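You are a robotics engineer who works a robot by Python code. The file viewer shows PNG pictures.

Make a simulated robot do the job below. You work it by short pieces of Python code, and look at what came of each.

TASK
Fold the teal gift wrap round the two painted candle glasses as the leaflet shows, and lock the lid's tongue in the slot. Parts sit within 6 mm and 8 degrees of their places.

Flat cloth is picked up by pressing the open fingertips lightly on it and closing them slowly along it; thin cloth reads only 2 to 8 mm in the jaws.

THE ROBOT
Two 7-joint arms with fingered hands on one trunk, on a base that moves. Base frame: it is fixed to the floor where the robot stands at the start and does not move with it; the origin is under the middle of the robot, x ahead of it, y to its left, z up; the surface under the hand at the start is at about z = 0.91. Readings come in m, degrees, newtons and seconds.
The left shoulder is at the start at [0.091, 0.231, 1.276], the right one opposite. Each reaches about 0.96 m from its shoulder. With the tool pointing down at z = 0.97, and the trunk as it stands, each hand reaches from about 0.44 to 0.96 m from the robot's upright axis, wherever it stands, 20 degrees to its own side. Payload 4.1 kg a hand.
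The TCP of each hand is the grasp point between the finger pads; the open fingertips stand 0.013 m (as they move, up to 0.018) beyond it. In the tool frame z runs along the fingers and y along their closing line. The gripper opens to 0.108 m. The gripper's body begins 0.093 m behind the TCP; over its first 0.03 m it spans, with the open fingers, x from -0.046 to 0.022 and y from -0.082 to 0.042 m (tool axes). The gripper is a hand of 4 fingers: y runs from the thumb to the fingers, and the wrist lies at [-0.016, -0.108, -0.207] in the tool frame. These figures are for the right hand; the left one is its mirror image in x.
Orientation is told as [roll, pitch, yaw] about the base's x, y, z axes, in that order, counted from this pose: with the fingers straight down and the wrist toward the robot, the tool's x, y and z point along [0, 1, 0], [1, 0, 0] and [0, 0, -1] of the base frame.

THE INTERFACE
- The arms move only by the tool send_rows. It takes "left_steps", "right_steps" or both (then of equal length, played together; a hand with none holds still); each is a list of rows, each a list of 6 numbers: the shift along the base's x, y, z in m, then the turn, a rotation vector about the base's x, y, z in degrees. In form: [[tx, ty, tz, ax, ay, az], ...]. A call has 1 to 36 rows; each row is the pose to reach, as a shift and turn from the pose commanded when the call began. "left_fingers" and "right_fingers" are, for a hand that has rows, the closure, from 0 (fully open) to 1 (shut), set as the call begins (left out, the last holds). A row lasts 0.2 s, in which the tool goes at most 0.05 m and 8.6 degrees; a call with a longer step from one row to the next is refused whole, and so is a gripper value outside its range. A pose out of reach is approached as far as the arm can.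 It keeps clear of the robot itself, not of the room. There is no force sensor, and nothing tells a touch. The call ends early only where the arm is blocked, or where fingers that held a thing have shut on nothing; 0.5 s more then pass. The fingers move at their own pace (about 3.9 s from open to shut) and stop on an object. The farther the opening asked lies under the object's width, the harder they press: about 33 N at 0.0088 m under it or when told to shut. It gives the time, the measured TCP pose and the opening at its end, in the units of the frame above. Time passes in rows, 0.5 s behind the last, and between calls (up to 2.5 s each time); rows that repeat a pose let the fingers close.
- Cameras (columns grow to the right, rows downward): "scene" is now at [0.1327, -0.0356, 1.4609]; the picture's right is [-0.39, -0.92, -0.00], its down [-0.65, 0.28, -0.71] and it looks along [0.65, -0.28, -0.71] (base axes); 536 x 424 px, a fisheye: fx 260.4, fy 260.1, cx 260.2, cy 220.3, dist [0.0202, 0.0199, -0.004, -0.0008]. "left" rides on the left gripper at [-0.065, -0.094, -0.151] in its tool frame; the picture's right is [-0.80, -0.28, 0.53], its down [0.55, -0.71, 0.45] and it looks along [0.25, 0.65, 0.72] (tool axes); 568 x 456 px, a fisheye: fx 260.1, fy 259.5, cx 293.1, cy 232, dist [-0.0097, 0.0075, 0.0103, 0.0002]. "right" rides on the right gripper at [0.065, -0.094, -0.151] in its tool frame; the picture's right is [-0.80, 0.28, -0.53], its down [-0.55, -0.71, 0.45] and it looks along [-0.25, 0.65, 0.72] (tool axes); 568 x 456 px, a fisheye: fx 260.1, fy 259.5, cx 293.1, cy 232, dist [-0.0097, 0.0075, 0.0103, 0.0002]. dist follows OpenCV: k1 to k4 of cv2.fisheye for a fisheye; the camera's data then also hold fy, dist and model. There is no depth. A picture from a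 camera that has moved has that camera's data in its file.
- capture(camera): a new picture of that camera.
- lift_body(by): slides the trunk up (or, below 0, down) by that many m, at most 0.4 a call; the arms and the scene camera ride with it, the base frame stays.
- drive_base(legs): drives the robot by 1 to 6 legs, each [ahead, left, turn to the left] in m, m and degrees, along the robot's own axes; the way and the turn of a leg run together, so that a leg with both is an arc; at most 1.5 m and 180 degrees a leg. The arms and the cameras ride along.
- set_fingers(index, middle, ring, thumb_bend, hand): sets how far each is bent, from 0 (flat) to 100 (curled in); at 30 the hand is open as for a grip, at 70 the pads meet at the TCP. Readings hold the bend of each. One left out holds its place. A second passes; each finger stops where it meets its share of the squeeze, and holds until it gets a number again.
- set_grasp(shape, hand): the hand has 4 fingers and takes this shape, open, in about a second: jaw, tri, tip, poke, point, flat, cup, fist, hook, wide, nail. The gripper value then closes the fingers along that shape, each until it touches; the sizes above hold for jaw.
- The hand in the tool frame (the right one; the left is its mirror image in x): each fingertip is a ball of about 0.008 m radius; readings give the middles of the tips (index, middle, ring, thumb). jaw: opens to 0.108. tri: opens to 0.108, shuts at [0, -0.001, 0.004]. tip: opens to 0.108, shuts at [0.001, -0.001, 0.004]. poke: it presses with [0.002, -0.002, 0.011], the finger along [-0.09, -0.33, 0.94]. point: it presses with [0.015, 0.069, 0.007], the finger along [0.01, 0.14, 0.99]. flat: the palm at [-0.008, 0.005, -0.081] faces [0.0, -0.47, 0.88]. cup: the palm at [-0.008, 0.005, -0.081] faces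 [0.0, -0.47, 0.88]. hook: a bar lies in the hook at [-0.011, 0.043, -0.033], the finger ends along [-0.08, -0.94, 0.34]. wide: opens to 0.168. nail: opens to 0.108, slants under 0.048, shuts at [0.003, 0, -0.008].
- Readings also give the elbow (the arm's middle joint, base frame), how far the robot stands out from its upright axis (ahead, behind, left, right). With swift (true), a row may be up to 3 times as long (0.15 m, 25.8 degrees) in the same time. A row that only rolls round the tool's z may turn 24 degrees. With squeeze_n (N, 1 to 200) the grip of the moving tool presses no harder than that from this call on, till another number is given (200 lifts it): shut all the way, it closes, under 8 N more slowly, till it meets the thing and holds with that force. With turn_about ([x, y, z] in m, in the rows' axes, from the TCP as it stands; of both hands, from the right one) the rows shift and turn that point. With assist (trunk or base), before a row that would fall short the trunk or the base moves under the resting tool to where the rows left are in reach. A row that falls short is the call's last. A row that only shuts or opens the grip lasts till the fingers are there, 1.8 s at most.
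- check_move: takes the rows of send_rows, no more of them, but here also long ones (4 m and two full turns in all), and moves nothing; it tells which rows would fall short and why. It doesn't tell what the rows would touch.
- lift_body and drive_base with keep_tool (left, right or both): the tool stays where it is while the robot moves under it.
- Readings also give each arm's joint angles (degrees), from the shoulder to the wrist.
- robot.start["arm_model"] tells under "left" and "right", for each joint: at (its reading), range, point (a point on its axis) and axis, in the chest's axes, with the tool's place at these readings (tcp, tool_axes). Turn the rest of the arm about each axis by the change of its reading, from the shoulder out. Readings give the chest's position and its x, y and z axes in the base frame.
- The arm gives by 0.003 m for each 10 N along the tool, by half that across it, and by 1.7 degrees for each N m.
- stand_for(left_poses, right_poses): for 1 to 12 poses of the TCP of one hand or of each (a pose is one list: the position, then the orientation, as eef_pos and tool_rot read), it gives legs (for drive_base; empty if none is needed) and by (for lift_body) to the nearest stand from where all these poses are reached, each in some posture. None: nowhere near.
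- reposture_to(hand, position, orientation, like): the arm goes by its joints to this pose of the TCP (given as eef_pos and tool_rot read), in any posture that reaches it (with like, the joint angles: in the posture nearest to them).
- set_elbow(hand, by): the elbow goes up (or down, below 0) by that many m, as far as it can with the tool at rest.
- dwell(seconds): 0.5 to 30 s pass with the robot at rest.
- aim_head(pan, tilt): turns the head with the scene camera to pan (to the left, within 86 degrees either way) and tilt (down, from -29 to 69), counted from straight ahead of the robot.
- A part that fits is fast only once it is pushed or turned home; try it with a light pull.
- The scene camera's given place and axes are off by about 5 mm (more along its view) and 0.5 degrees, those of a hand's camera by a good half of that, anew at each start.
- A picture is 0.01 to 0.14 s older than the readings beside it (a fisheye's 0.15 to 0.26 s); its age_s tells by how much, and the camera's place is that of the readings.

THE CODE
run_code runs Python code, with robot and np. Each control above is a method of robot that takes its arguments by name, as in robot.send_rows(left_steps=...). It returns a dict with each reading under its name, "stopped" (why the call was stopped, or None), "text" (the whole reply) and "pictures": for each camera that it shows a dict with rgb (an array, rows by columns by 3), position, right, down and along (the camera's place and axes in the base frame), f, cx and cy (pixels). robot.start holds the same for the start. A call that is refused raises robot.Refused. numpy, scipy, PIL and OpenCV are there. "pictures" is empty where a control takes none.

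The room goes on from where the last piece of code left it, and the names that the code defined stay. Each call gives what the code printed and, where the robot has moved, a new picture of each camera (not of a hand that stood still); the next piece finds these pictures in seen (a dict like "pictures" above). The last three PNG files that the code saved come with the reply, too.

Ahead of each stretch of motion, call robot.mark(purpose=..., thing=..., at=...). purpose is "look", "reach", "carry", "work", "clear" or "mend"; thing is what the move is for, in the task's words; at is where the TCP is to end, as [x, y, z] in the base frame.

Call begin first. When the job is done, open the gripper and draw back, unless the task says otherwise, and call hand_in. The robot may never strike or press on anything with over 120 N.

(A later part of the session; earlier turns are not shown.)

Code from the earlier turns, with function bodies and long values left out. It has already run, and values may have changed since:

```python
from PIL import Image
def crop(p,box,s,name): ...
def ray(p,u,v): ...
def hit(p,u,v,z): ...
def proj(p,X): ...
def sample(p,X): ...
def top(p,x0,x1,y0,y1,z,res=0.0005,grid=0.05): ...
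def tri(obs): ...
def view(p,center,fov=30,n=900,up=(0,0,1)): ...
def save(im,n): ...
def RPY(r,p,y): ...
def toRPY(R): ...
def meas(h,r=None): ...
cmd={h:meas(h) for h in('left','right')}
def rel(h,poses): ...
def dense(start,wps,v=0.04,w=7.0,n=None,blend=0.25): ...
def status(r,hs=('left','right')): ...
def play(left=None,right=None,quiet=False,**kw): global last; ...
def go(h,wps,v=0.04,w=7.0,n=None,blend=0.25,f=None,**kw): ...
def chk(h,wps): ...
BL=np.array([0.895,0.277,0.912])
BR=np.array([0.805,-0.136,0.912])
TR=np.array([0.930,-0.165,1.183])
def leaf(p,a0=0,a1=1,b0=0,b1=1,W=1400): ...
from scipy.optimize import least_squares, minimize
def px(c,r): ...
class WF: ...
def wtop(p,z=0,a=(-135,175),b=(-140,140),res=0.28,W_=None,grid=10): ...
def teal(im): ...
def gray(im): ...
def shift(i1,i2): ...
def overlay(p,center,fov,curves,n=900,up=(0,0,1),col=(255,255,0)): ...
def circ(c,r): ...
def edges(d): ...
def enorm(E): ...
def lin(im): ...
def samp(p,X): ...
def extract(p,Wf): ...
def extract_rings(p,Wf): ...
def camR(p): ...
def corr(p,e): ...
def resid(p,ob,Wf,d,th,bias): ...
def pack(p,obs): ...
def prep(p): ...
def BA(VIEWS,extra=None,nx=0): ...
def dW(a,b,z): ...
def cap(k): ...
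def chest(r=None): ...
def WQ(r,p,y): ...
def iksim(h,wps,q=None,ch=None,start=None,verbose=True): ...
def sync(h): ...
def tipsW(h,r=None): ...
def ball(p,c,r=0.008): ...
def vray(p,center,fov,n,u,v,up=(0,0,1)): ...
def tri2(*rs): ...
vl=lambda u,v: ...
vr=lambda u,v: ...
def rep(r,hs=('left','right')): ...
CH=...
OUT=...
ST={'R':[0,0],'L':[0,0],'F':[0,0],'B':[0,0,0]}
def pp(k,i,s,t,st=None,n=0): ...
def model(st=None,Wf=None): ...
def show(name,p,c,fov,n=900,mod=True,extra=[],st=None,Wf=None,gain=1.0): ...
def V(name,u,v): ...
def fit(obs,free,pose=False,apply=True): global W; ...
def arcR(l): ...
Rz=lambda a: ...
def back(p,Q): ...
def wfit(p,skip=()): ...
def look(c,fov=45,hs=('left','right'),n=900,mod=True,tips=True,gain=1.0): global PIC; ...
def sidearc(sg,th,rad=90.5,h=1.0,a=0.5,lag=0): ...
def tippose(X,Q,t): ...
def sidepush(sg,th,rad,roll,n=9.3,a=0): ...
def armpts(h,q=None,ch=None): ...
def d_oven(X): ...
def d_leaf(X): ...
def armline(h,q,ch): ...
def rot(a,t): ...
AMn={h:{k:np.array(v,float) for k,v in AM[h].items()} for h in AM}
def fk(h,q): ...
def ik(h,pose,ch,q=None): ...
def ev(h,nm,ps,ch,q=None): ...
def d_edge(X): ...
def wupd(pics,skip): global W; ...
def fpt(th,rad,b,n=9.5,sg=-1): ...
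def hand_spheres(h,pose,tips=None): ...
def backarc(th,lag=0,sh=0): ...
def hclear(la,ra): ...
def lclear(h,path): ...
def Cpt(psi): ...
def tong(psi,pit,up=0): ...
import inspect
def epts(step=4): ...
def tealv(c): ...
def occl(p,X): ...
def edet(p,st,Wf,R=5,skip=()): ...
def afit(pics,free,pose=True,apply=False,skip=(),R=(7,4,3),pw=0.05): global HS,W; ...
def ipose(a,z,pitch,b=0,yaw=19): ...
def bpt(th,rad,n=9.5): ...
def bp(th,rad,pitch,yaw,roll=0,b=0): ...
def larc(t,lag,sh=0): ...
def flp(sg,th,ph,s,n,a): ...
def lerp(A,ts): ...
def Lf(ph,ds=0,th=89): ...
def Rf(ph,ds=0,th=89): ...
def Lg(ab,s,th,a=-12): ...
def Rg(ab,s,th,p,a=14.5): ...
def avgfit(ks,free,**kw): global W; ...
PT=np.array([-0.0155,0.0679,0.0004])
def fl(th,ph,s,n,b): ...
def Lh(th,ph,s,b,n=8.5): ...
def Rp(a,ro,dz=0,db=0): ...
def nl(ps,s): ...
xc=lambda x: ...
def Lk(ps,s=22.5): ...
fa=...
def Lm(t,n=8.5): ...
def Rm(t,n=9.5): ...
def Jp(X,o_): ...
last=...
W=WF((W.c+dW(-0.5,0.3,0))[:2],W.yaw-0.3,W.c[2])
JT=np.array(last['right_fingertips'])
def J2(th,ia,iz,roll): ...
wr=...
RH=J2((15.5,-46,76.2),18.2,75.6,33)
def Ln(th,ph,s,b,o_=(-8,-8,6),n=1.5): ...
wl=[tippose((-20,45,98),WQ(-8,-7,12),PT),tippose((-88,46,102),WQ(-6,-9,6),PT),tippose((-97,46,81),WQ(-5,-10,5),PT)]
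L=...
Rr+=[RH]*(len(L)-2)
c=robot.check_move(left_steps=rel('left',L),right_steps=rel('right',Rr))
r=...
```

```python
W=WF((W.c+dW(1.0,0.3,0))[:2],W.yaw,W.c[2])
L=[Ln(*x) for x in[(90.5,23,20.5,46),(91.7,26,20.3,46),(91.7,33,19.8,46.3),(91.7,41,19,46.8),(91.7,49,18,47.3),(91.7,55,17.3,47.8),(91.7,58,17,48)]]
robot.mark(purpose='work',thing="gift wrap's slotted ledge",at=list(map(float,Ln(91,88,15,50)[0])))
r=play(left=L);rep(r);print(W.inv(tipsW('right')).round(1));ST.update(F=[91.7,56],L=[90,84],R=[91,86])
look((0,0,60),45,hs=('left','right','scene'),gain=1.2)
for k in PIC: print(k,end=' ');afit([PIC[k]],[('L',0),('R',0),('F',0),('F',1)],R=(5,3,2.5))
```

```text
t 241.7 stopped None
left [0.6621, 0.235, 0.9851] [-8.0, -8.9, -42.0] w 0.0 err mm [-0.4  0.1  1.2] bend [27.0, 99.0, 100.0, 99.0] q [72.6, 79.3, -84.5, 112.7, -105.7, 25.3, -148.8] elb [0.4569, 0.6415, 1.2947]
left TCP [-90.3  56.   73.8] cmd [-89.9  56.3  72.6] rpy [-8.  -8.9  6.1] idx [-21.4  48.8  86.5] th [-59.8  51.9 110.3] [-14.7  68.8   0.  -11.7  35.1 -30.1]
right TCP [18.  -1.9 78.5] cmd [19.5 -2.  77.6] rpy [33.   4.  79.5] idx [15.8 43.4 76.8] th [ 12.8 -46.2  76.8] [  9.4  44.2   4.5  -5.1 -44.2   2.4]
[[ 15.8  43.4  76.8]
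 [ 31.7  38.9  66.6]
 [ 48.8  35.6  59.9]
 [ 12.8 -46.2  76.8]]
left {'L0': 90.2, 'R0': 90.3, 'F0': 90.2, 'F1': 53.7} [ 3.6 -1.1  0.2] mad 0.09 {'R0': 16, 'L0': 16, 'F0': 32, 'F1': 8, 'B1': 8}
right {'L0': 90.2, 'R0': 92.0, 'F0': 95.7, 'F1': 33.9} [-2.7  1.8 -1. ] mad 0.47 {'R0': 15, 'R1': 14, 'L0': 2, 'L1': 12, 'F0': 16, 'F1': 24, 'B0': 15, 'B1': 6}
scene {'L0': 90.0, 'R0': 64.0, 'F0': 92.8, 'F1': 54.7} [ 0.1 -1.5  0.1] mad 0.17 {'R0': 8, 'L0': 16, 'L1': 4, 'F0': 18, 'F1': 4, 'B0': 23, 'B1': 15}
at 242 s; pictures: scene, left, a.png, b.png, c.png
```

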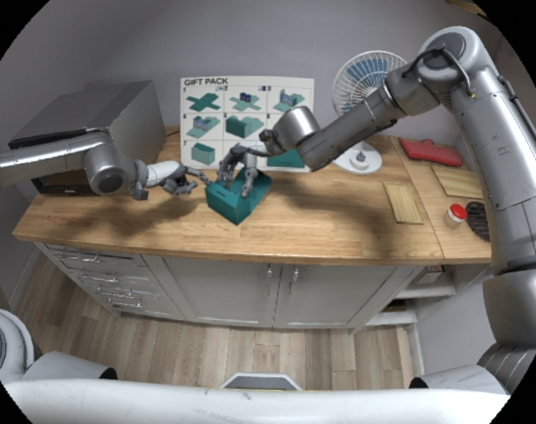

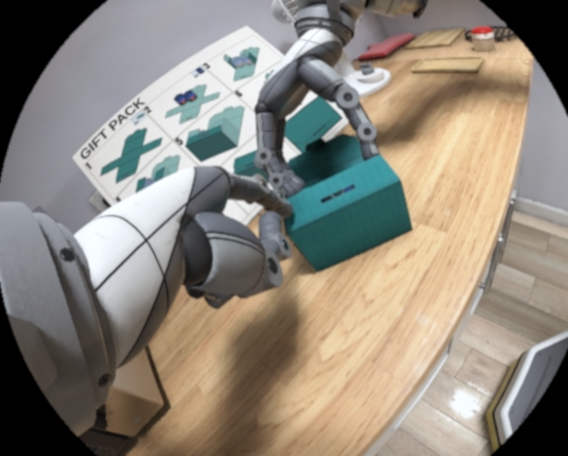

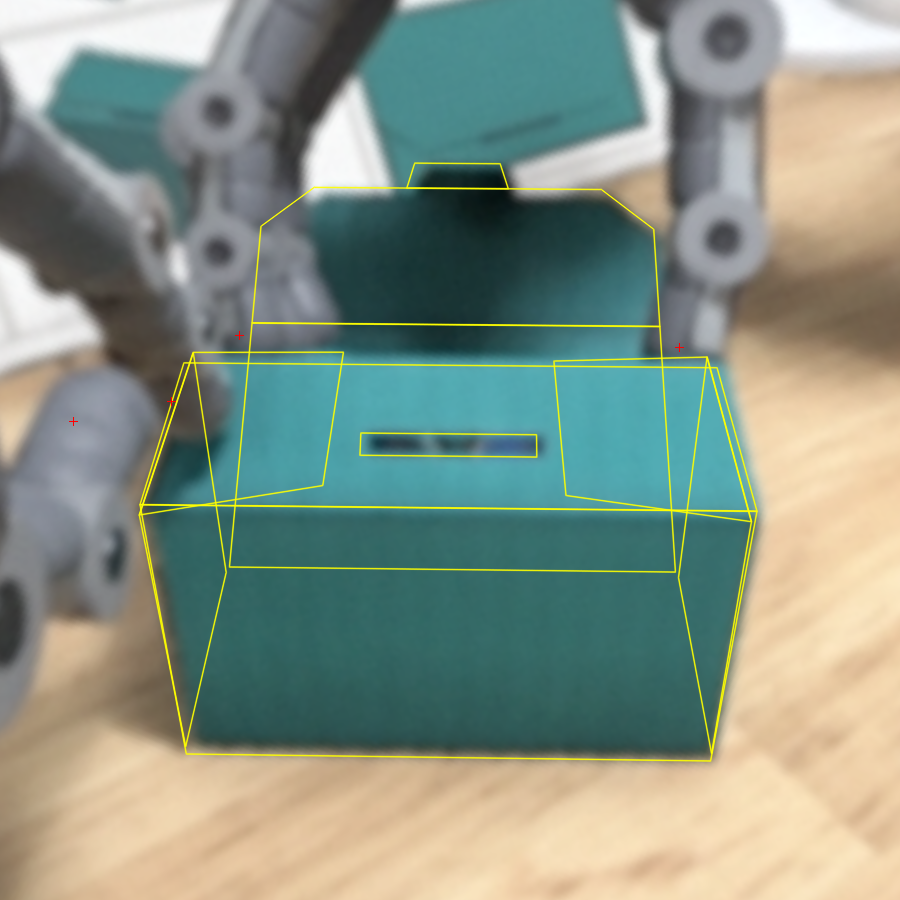

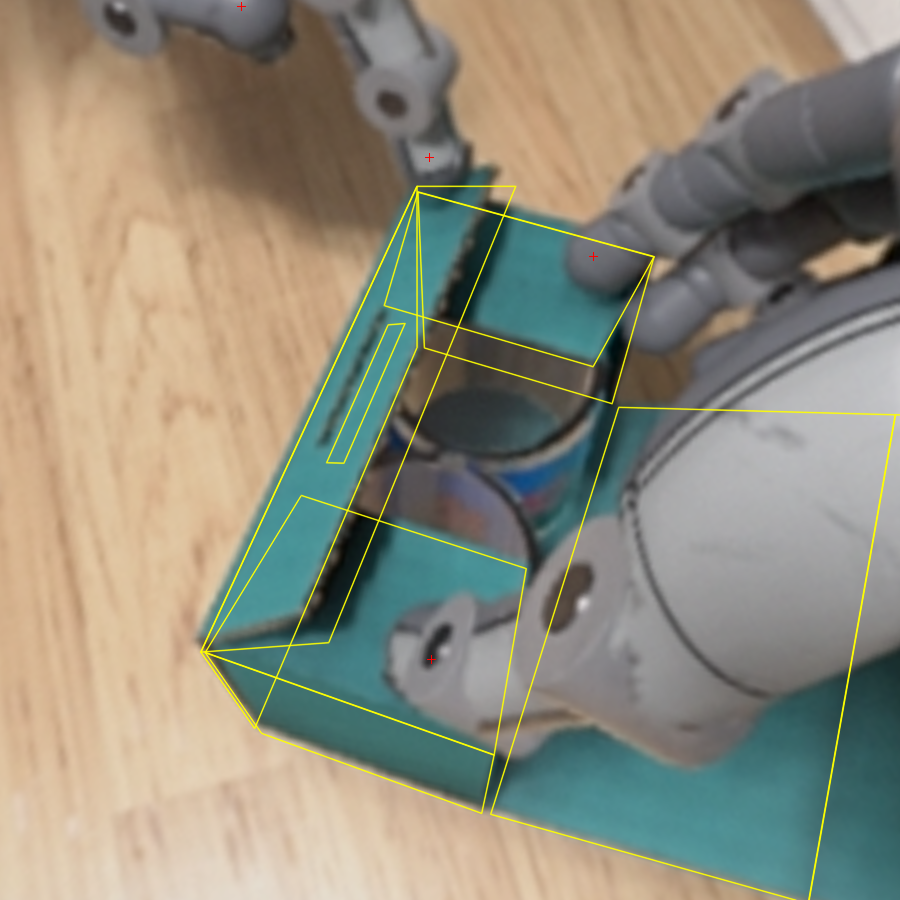

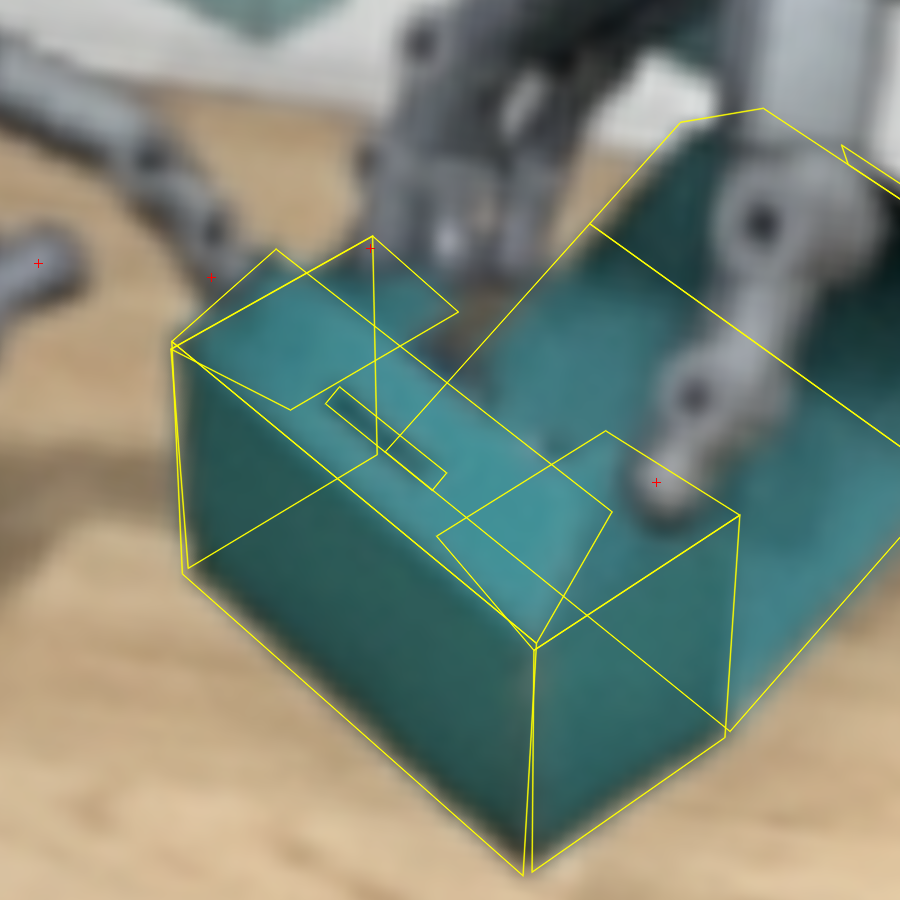

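```python
L=[tippose(X,WQ(-8,-8,6),PT) for X in[(-21.4,48,82),(-20.7,48.2,80),(-20.2,48.3,77.5),(-20,48.4,75.3),(-20,48.4,74)]]
r=play(left=L);rep(r);print(W.inv(tipsW('right')).round(1));ST.update(F=[90.5,86],L=[90,88],R=[91,87])
look((0,0,60),45,hs=('left','right','scene'),gain=1.2)
for k in PIC: print(k,end=' ');afit([PIC[k]],[('L',0),('R',0),('F',0),('F',1)],R=(5,3,2.5))
```

```text
t 243.0 stopped None
left [0.6634, 0.2324, 0.9754] [-8.0, -9.1, -42.1] w 0.0 err mm [-0.5 -1.5  1.3] bend [26.0, 99.0, 100.0, 99.0] q [71.6, 78.5, -84.5, 112.0, -106.8, 24.6, -148.5] elb [0.4602, 0.6391, 1.2923]
left TCP [-87.4  55.3  64.1] cmd [-88.2  56.7  62.8] rpy [-8.  -9.1  6. ] idx [-17.2  48.   78.7] th [-57.1  51.1 100.7] [-15.   70.5  -1.4 -11.7  35.1 -30.1]
right TCP [17.9 -2.  78.5] cmd [19.5 -2.  77.6] rpy [33.   4.  79.5] idx [15.7 43.3 76.8] th [ 12.8 -46.3  76.8] [  9.4  44.2   4.5  -5.1 -44.2   2.4]
[[ 15.7  43.3  76.8]
 [ 31.6  38.8  66.6]
 [ 48.7  35.5  59.9]
 [ 12.8 -46.3  76.8]]
left {'L0': 90.4, 'R0': 90.4, 'F0': 90.4, 'F1': 77.7} [ 3.6 -0.7  0. ] mad 0.1 {'R0': 16, 'L0': 14, 'F0': 31, 'F1': 6, 'B1': 6}
right {'L0': 89.5, 'R0': 92.0, 'F0': 95.2, 'F1': 58.2} [-2.9  2.2 -1.4] mad 0.53 {'R0': 16, 'R1': 13, 'L0': 4, 'L1': 10, 'F0': 16, 'F1': 8, 'B0': 14, 'B1': 7}
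scene {'L0': 89.1, 'R0': 60.3, 'F0': 92.4, 'F1': 68.1} [ 0.6 -0.7 -0.4] mad 0.17 {'R0': 8, 'L0': 16, 'L1': 5, 'F0': 18, 'F1': 2, 'B0': 24, 'B1': 16}
at 243 s; pictures: scene, left, a.png, b.png, c.png
```

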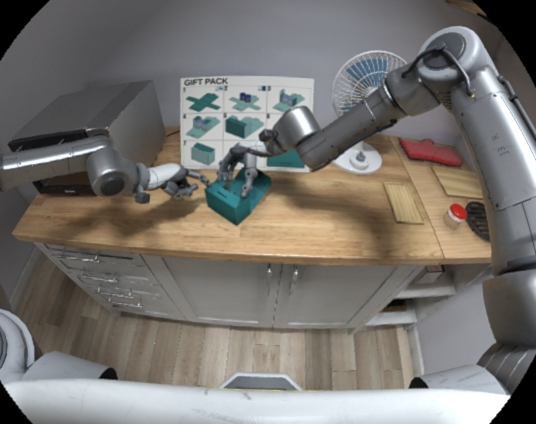

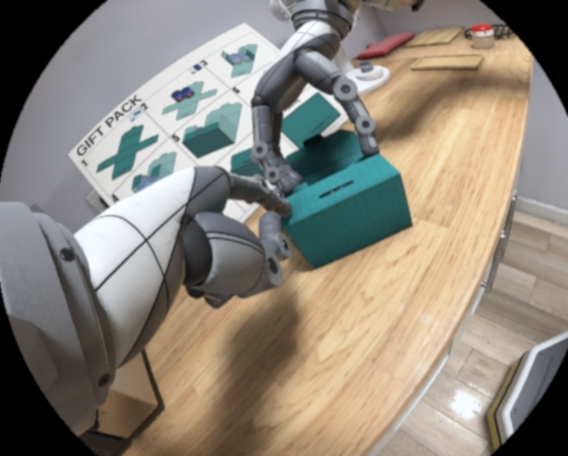

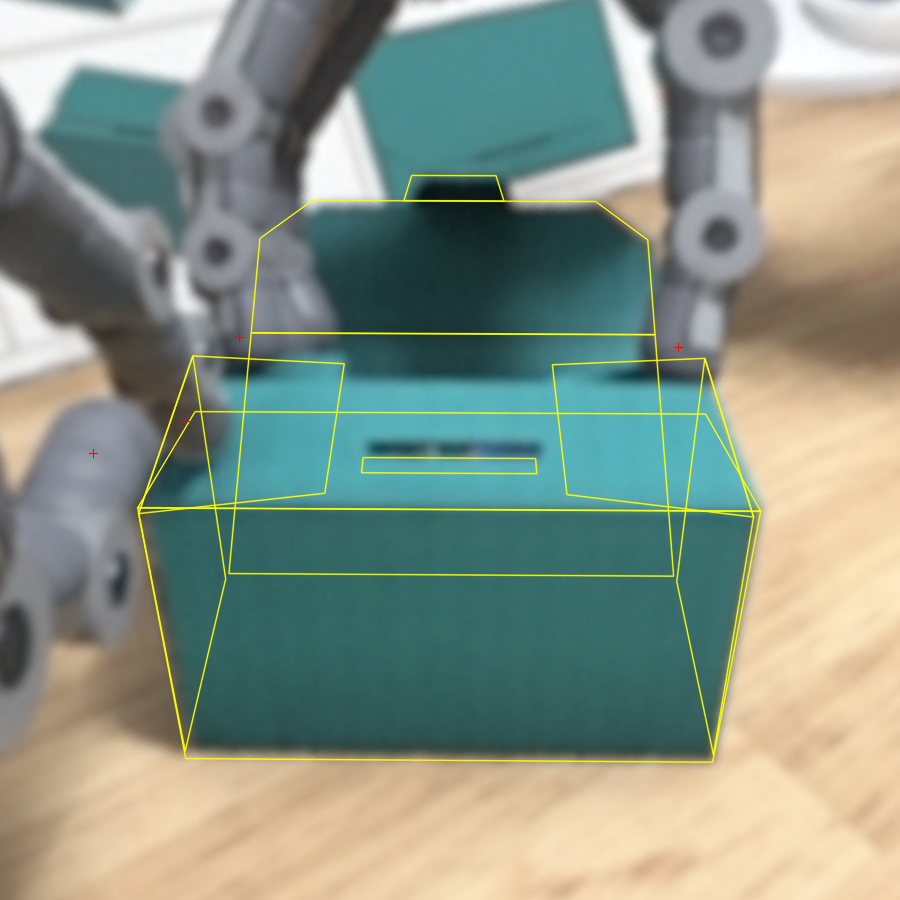

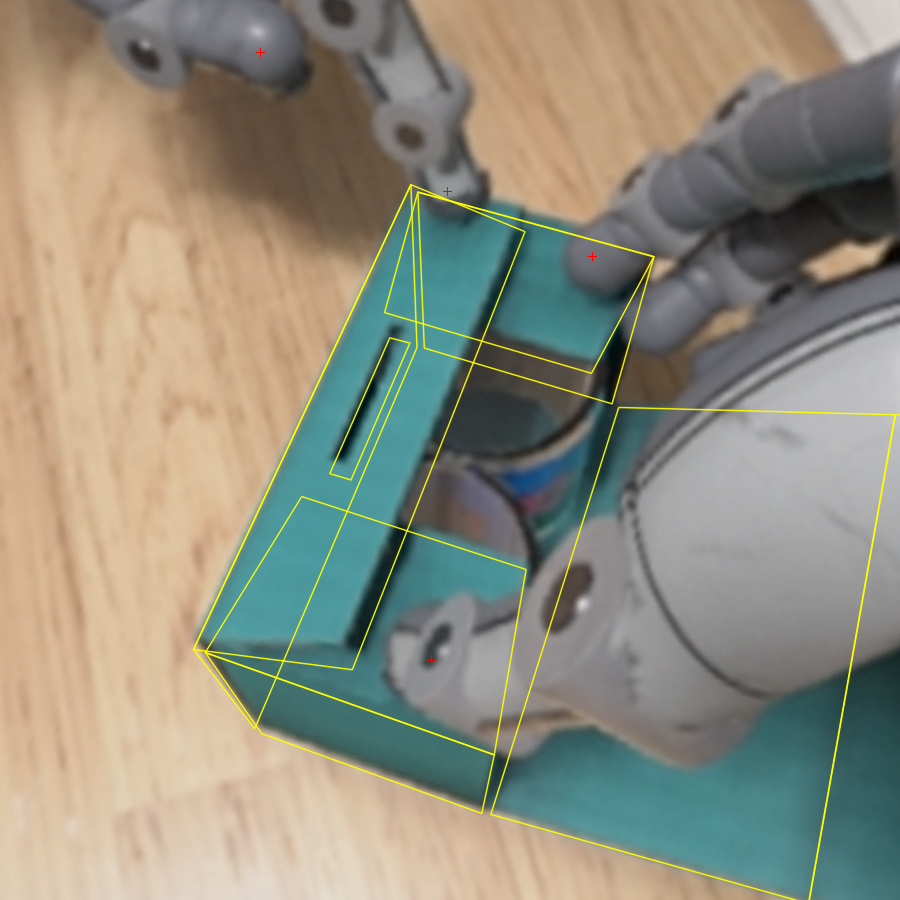

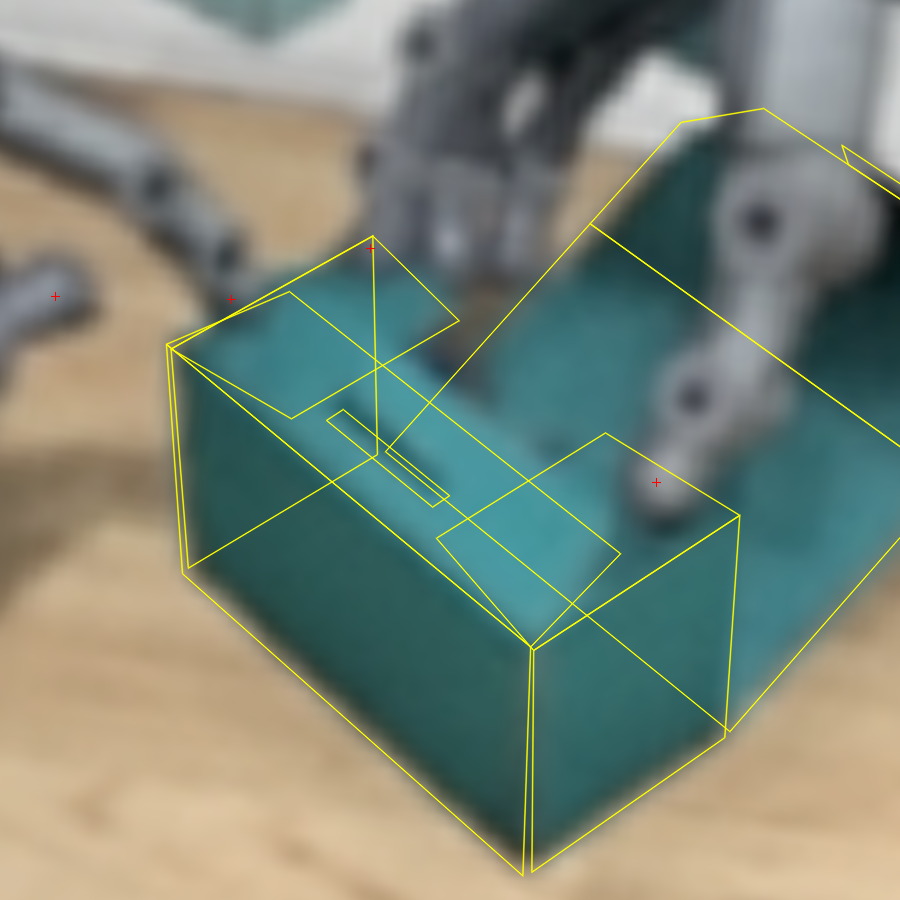

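```python
L=[tippose(X,WQ(-8,p_,6),PT) for X,p_ in[((-20.8,48.6,72.8),-7.5),((-22.5,49,70.5),-6.5),((-23.7,49.3,69),-6)]]
r=play(left=L);rep(r);ST.update(F=[90,88])
look((0,0,60),40,hs=('left','right','scene'),gain=1.2)
for k in PIC: print(k,end=' ');afit([PIC[k]],[('L',0),('R',0),('F',0),('F',1)],R=(5,3,2.5))
```

```text
t 244.9 stopped None
left [0.663, 0.2376, 0.9749] [-8.0, -7.3, -42.2] w 0.0 err mm [1.1 0.1 3.5] bend [27.0, 99.0, 100.0, 99.0] q [72.2, 78.4, -85.4, 111.3, -103.9, 25.7, -151.1] elb [0.4627, 0.6373, 1.2913]
left TCP [-91.6  58.5  63.6] cmd [-92.3  57.6  60.2] rpy [-8.  -7.3  5.9] idx [-22.8  50.7  75.3] th [-60.2  54.3  99.3] [-15.1  68.6  -0.9 -11.7  35.1 -30.1]
right TCP [17.6 -2.3 78.3] cmd [19.5 -2.  77.6] rpy [33.   4.2 79.7] idx [15.3 43.  76.4] th [ 12.6 -46.6  76.8] [  9.4  44.2   4.5  -5.1 -44.2   2.4]
left {'L0': 89.3, 'R0': 89.1, 'F0': 87.3, 'F1': 85.7} [ 2.9  0.6 -0.2] mad 0.18 {'R0': 16, 'L0': 15, 'F0': 30, 'F1': 6, 'B1': 8}
right {'L0': 90.2, 'R0': 89.8, 'F0': 90.3, 'F1': 68.5} [-0.2  1.8 -0.8] mad 0.11 {'R0': 16, 'R1': 5, 'L0': 1, 'L1': 9, 'F0': 16, 'F1': 9, 'B0': 14, 'B1': 6}
scene {'L0': 88.6, 'R0': 57.8, 'F0': 90.2, 'F1': 95.4} [-1.3 -0.4 -0.9] mad 0.13 {'R0': 7, 'L0': 15, 'L1': 3, 'F0': 15, 'F1': 3, 'B0': 24, 'B1': 16}
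at 245 s; pictures: scene, left, a.png, b.png, c.png
```

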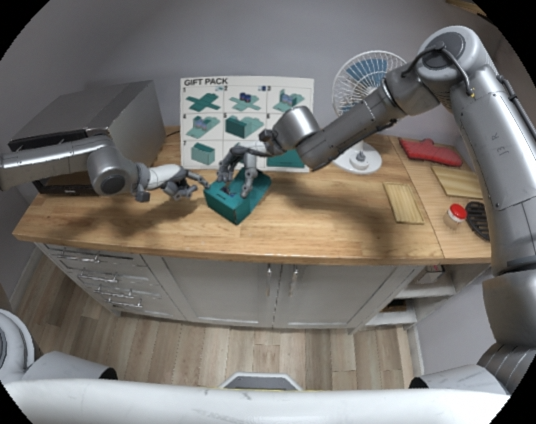

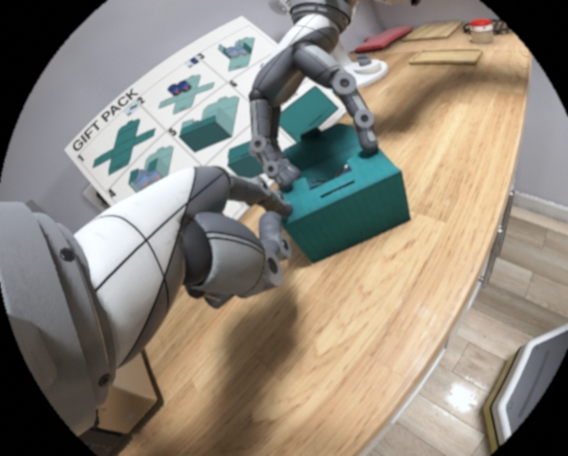

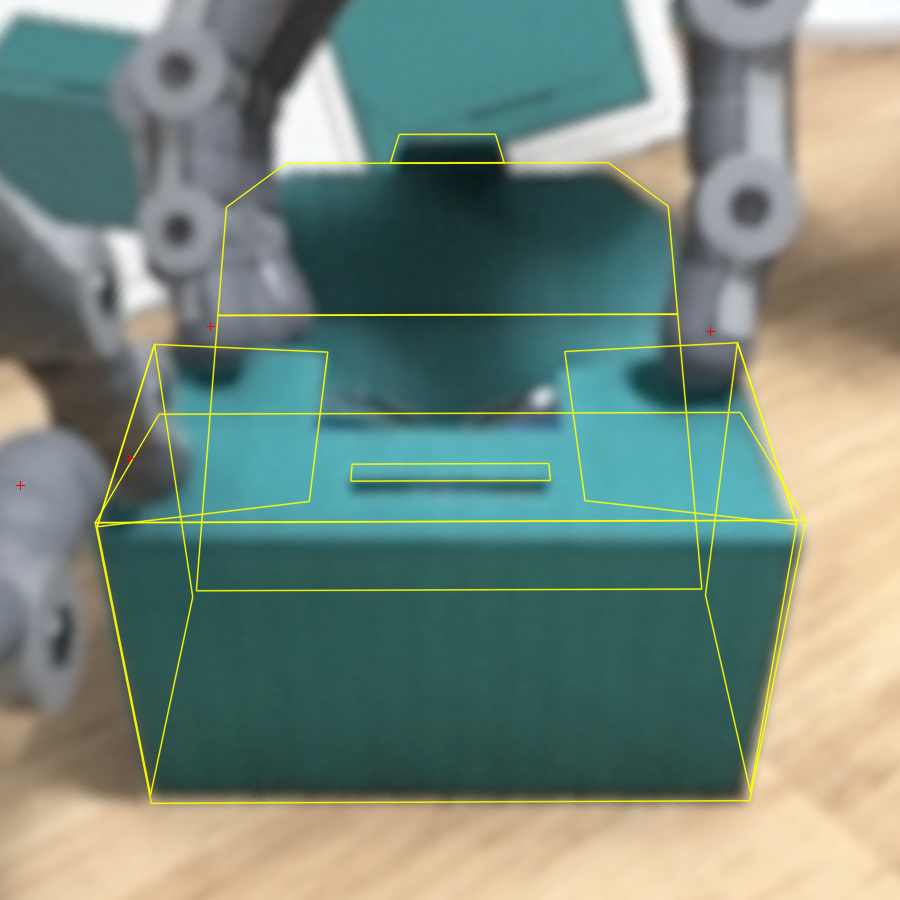

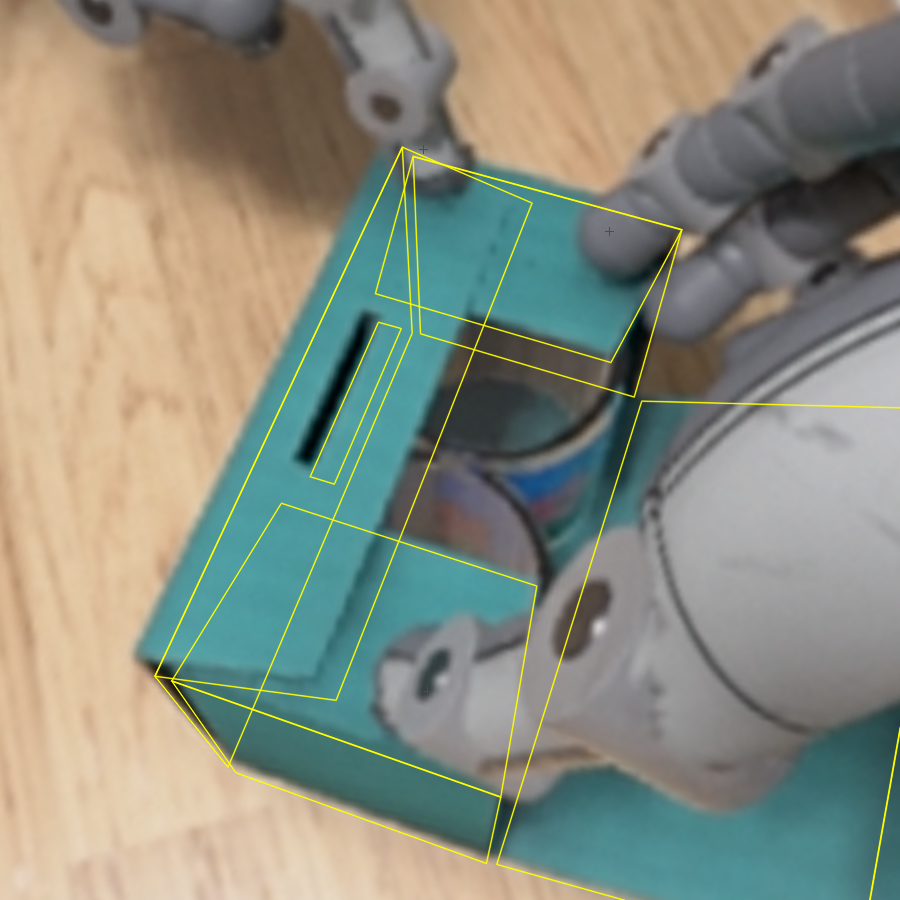

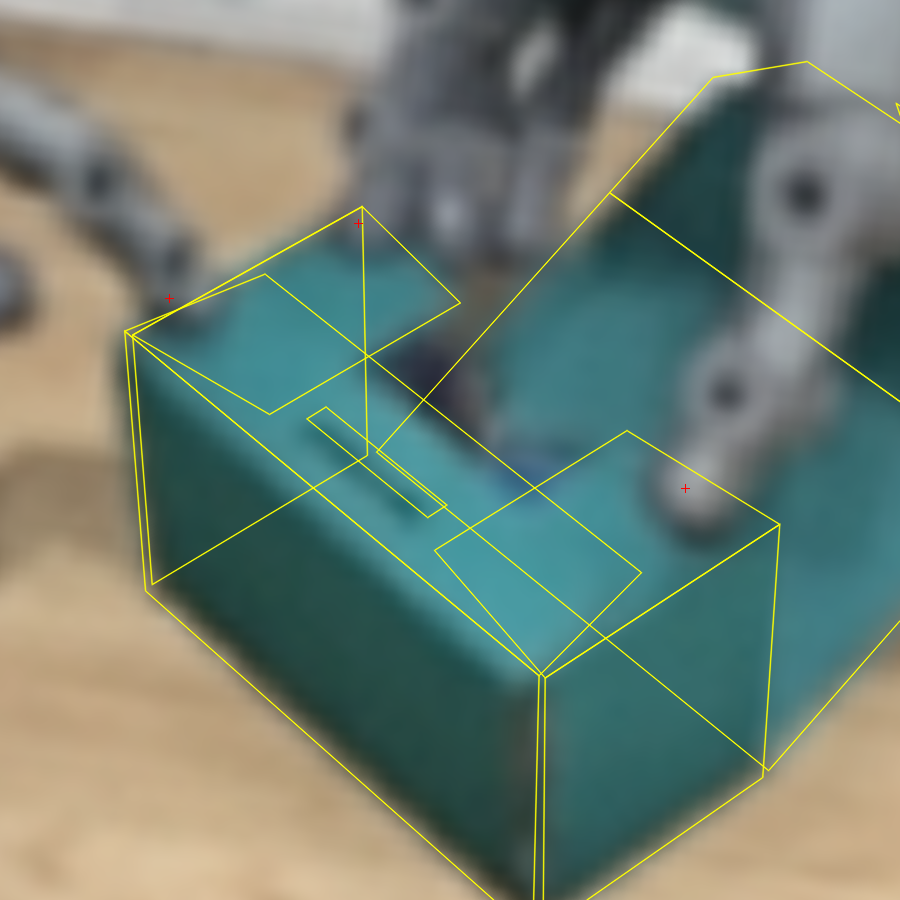

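```python
obs=[(('F',1,10,16.3),V('b',364,313)),(('F',1,10,-16.3),V('b',296,460)),(('F',1,28.3,-50.5),V('b',316,678)),(('F',0,68,-56),V('b',143,660)),(('F',0,0,-56),V('b',225,760)),(('R',0,0,27.3),V('b',490,858)),(('R',0,65.5,-27.3),V('b',168,670))]
st_,Wf=fit(obs,[('F',0),('F',1),('R',0)],pose=True,apply=False)
st_['B']=[91.5,88.5,92]
show('a',PIC['right'],(-18,40,70),14,gain=1.3,st=st_,Wf=Wf);show('b',PIC['right'],(-18,40,70),14,gain=1.3,mod=False);show('c',PIC['left'],(-18,40,70),16,gain=1.3,mod=False)
print(W.inv(PIC['right']['position']),W.inv(PIC['left']['position']))
q=last['left_joint angles']
for o_ in[(-8,-6,6),(-8,-6,30),(-15,-6,30),(-20,-6,35),(-15,-6,45),(-15,-15,30),(-22,-12,25)]: ev('left',o_,tippose((-22,50,75),WQ(*o_),PT),chest(),q)
```

```text
[88.  83.2 91.  -0.4  1.2 -0.1] res [0.9 0.3 0.3 0.4 0.5 1.  0.6]
[ 30.9689 -89.3681 248.8098] [-195.9002    1.0501  205.2112]
   l (-8, -6, 6)    [  67.   77.  -78.  110. -101.   31. -155.] e0.000 marg 17 oven 0.13 leaf 0.34 trunk 0.55 [0.46 0.64 1.27]
   l (-8, -6, 30)   [  73.   72.  -78.  124. -134.   55. -100.] e0.000 marg 20 oven 0.22 leaf 0.38 trunk 0.48 [0.49 0.61 1.28]
   l (-15, -6, 30)  [  71.   75.  -78.  122. -132.   46. -100.] e0.000 marg 22 oven 0.20 leaf 0.38 trunk 0.49 [0.48 0.63 1.28]
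   l (-20, -6, 35)  [  70.   75.  -78.  124. -136.   45.  -90.] e0.000 marg 20 oven 0.21 leaf 0.38 trunk 0.49 [0.48 0.63 1.27]
   l (-15, -6, 45)  [  73.   68.  -78.  127. -140.   66.  -78.] e0.000 marg 17 oven 0.24 leaf 0.39 trunk 0.45 [0.51 0.59 1.27]
   l (-15, -15, 30) [  67.   75.  -78.  128. -151.   47.  -87.] e0.000 marg 13 oven 0.23 leaf 0.38 trunk 0.48 [0.47 0.63 1.26]
   l (-22, -12, 25) [  65.   78.  -78.  120. -137.   28. -101.] e0.000 marg 24 oven 0.18 leaf 0.36 trunk 0.52 [0.45 0.65 1.27]
at 245 s; pictures: a.png, b.png, c.png
```

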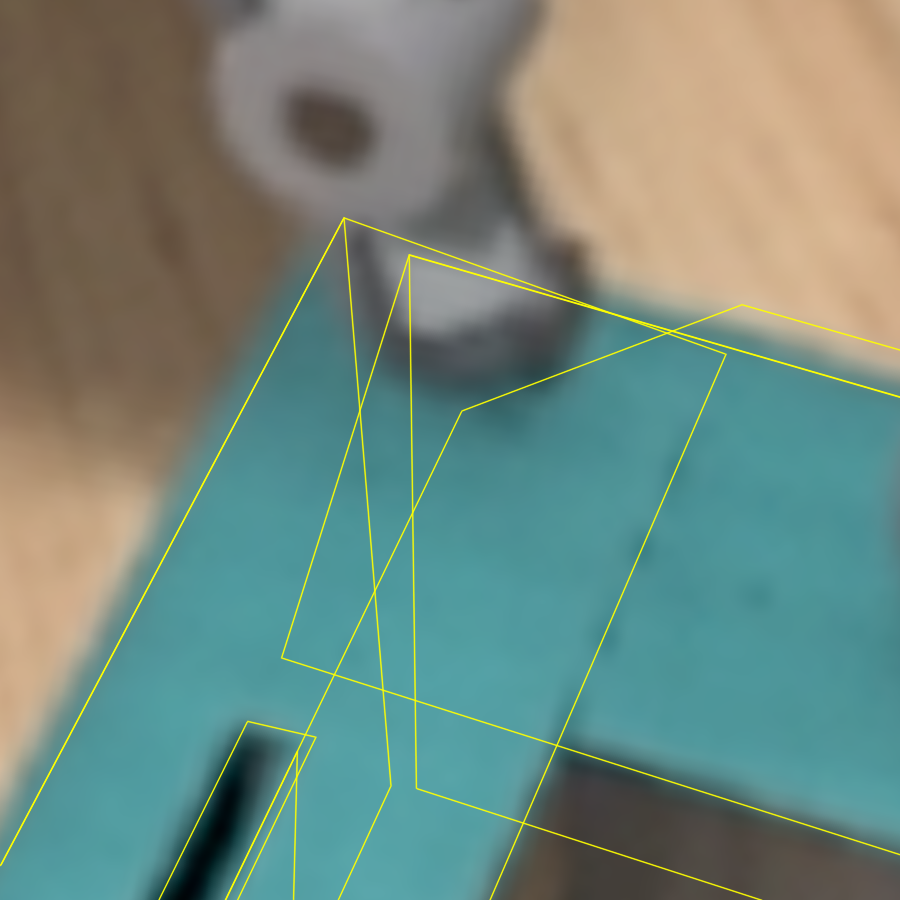

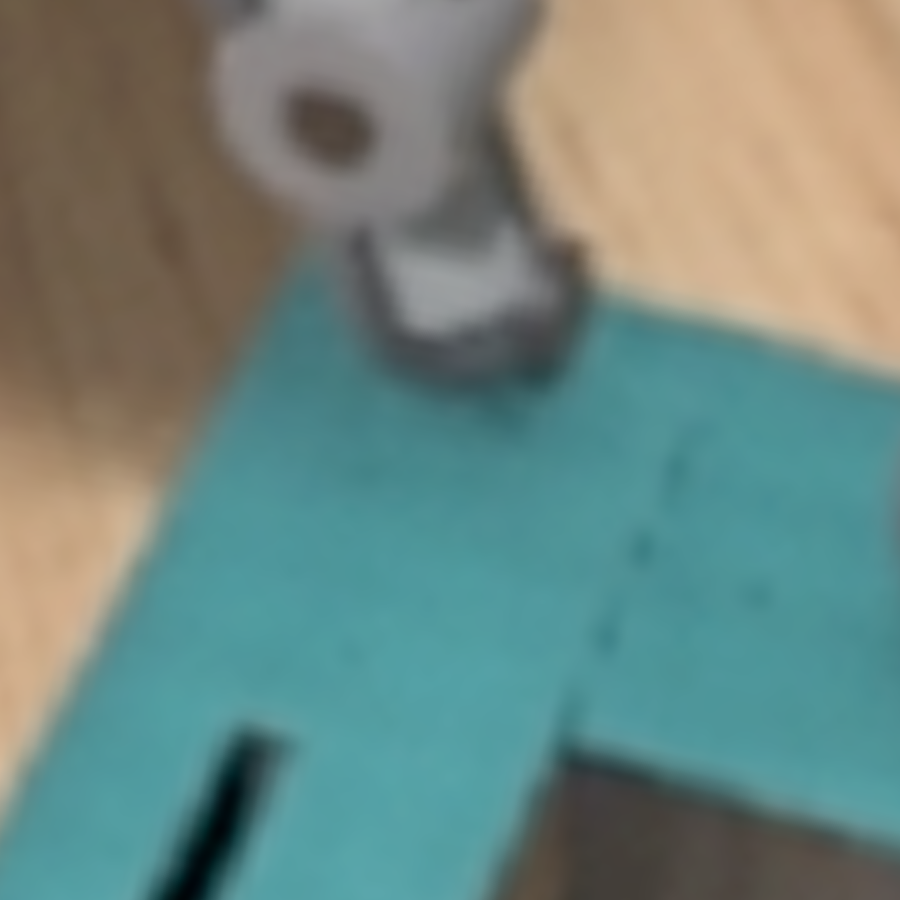

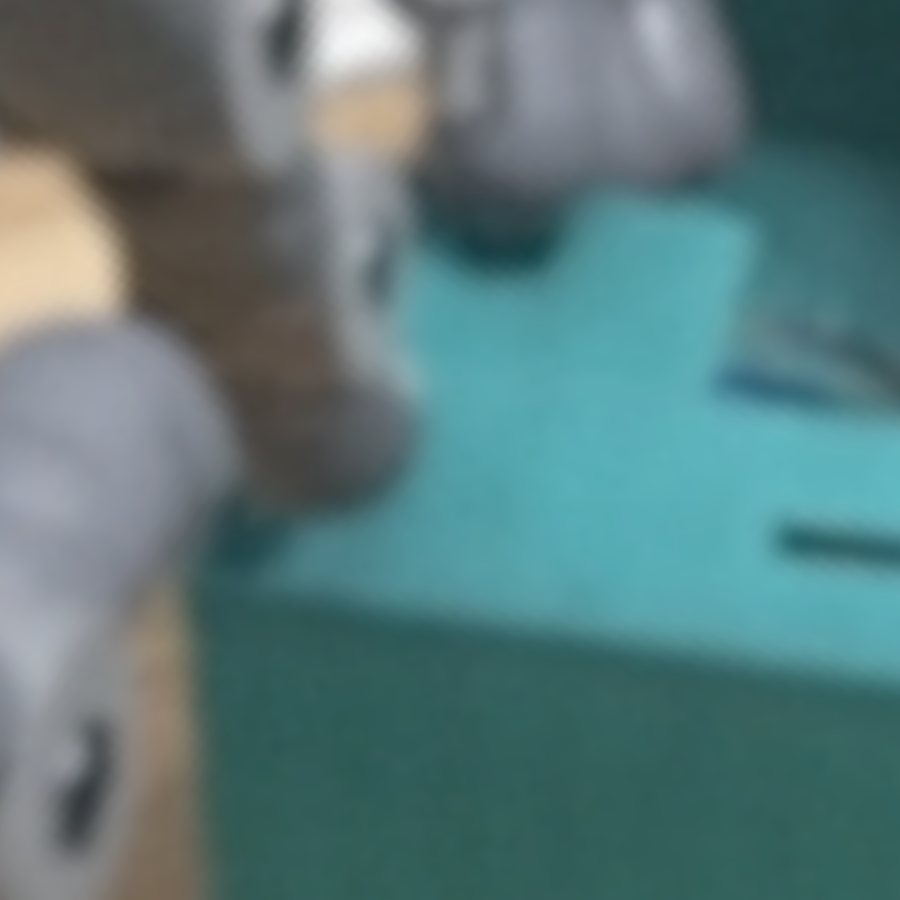

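```python
W=WF((W.c+dW(0,0.6,0))[:2],W.yaw-0.3,W.c[2]);ST.update(F=[88,84],L=[90,87],R=[90.5,86])
ps_=PIC['scene'];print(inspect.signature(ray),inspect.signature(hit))
FB=hit(ps_,354,158,0.92);print('fan base',FB)
d_=ray(ps_,372,90);d_=d_[1] if isinstance(d_,tuple) else d_;o_=ps_['position'];t_=(np.linalg.norm((FB-o_)[:2])-0.04)/np.linalg.norm(d_[:2]);FH=o_+d_*t_;print('fan head',FH,t_*41/260)
def Ip(X,ro,pi=3,ya=88): return tippose(X,WQ(ro,pi,ya),JT[0])
def bk(th,al,s,n,b=22):
    t=np.radians(th);u=np.radians(al);return (29.3+70.7*np.cos(t)+s*np.cos(u)+n*np.sin(u),b,-0.3+70.7*np.sin(t)+s*np.sin(u)-n*np.cos(u))
def ed(th,b=22): return np.array(bk(th,th,45.4,0.7,b))+[2.9,0,-10.6]
reach=[Ip((26,43,96),33,4,80),Ip((135,24,88),35,3,88),Ip((150,22,62),35),Ip((146,22,43),35)]
up=[Ip(ed(27),35),Ip(ed(40),35),Ip(ed(54),35),Ip(bk(70,70,39,10),35),Ip(bk(88,88,40,11),35)]
over=[Ip(bk(91.6,a,s,10.7),ro) for a,s,ro in[(95,40,35),(110,39.5,32),(125,38.5,26),(140,37.5,17),(155,36.5,7),(180,35,-2)]]
q=last['right_joint angles']
for i,ps in enumerate(reach+up+over):
    q=ev('right',i,ps,chest(),q);ln,_=armline('right',q,chest());print('      ',W.inv(ps[0]+ps[1]@JT[0]).round(),W.inv(ps[0]+ps[1]@JT[2]).round(),W.inv(ps[0]+ps[1]@JT[3]).round(),'leaf',lclear('right',[ps]),'left',hclear([meas('left')],[ps]),'fan',np.linalg.norm(ln-FH,axis=1).min().round(3),np.linalg.norm((ln-FB)[:,:2],axis=1).min().round(3))
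```

```text
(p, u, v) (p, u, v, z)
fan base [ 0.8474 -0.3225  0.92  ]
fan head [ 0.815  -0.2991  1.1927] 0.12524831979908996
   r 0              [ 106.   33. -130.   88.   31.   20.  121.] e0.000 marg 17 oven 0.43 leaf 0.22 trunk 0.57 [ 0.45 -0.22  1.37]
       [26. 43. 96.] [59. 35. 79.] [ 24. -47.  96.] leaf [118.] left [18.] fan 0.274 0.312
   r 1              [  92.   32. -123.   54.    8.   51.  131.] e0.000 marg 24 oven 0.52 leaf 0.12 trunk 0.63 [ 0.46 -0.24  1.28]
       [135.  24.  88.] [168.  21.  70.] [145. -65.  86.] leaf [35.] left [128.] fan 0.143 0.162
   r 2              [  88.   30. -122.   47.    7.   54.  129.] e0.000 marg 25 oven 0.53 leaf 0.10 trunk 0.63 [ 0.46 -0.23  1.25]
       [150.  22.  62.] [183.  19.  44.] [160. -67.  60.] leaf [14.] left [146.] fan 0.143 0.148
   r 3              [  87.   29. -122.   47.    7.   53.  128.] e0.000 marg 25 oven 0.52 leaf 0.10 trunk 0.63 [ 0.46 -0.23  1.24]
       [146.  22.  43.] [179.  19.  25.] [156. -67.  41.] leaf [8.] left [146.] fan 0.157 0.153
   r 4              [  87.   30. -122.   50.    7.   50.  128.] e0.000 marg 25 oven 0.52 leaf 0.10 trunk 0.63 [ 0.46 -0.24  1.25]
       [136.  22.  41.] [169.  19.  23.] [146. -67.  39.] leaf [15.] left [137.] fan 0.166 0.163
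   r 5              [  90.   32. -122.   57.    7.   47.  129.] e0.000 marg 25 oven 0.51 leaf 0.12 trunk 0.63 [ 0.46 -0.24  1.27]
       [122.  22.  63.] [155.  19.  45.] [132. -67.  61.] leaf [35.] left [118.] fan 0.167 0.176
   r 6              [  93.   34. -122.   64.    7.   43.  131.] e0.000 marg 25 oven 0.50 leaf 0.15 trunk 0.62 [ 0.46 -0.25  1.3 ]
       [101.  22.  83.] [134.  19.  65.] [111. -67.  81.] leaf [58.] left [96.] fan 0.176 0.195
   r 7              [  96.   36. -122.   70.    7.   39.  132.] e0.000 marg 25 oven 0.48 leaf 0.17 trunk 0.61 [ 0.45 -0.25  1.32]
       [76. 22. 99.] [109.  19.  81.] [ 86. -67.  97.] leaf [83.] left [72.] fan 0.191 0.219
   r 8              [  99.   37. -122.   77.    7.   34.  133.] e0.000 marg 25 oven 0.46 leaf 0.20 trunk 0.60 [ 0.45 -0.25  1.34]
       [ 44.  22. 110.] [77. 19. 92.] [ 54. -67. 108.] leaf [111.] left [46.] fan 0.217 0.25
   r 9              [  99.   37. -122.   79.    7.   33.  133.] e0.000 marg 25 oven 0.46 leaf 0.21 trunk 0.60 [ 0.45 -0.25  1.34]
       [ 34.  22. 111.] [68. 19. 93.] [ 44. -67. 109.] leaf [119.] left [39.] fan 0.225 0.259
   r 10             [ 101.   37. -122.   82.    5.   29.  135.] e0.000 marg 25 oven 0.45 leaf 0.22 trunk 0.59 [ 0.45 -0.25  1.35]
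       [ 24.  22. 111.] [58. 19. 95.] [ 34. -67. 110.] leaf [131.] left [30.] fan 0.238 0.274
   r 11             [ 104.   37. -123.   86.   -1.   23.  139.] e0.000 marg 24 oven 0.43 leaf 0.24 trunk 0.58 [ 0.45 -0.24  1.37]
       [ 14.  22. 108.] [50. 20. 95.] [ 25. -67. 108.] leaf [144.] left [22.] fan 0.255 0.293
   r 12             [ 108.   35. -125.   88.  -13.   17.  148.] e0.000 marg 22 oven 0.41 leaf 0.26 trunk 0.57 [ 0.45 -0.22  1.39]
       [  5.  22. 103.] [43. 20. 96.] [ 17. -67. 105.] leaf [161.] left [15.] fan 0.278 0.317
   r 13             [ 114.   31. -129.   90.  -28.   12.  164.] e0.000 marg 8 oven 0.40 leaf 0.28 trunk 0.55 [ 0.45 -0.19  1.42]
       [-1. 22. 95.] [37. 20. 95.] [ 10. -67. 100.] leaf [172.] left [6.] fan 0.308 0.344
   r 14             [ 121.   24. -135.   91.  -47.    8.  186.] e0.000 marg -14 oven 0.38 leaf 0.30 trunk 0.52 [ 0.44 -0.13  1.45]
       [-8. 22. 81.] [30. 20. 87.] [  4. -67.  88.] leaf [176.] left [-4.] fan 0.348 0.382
at 245 s; pictures: none, as the robot has not moved
```

```python
print(JT,PT,AMn['right']['range'],AMn['left']['range']);print(CH,OUT);status(last)
```

```text
[[ 0.0094  0.0442  0.0045]
 [-0.01    0.0434  0.0042]
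 [-0.0282  0.0437  0.0003]
 [-0.0051 -0.0442  0.0024]] [-0.0155  0.0679  0.0004] [[ -66.  170.]
 [ -23.  147.]
 [-147.  147.]
 [   2.  144.]
 [-164.  164.]
 [-115.  115.]
 [-172.  172.]] [[ -66.  170.]
 [ -23.  147.]
 [-147.  147.]
 [   2.  144.]
 [-164.  164.]
 [-115.  115.]
 [-172.  172.]]
{'R': ((0, -1), 56.5, [65.5, 33.6]), 'L': ((0, 1), 56.5, [65.5, 33.6]), 'F': ((-1, 0), 29.3, [68, 28.3]), 'B': ((1, 0), 29.3, [70.7, 45.4, 12.2])} {'R': [[(0, 27.3), (65.5, 27.3)], [(0, 27.3), (33.6, 22.5)]], 'F': [[(0, 56), (68, 56)], [(0, 56), (28.3, 50.5)]], 'B': [[(0, 56), (70.7, 56)], [(0, 56), (31.8, 56), (45.4, 41.6)], [(0, 14.7), (12.2, 12)]], 'L': [[(0, 27.3), (65.5, 27.3)], [(0, 27.3), (33.6, 22.5)]]}
t 244.9 stopped None
left [0.663, 0.2376, 0.9749] [-8.0, -7.3, -42.2] w 0.0 err mm [1.1 0.1 3.5] bend [27.0, 99.0, 100.0, 99.0] q [72.2, 78.4, -85.4, 111.3, -103.9, 25.7, -151.1] elb [0.4627, 0.6373, 1.2913]
right [0.6906, 0.1157, 0.9896] [33.0, 4.2, 31.6] w 0.0735 err mm [-1.5  1.2  0.7] bend [43.0, 43.0, 43.0, 43.0] q [108.5, 29.8, -133.3, 93.3, 51.1, 17.0, 103.6] elb [0.4578, -0.1982, 1.3842]
at 245 s; pictures: none, as the robot has not moved
```

```python
for k,nm in zip(('scene','left','right'),'abc'):
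    p=cap(k);PIC[k]=p
    Image.fromarray(p['rgb']).resize((p['rgb'].shape[1]*2,p['rgb'].shape[0]*2),Image.LANCZOS).save(nm+'.png')
print(W.inv(FH),W.inv(FB),W.inv(BL),W.inv(BR),W.inv(TR))
```

```text
[ 410.5339 -184.8883  281.4553] [ 449.5882 -176.1656    8.7349] [ 32.5104 257.1259   0.7349] [281.8815 -84.1702   0.7349] [386.4967  -9.8623 271.7349]
at 245 s; pictures: a.png, b.png, c.png
```

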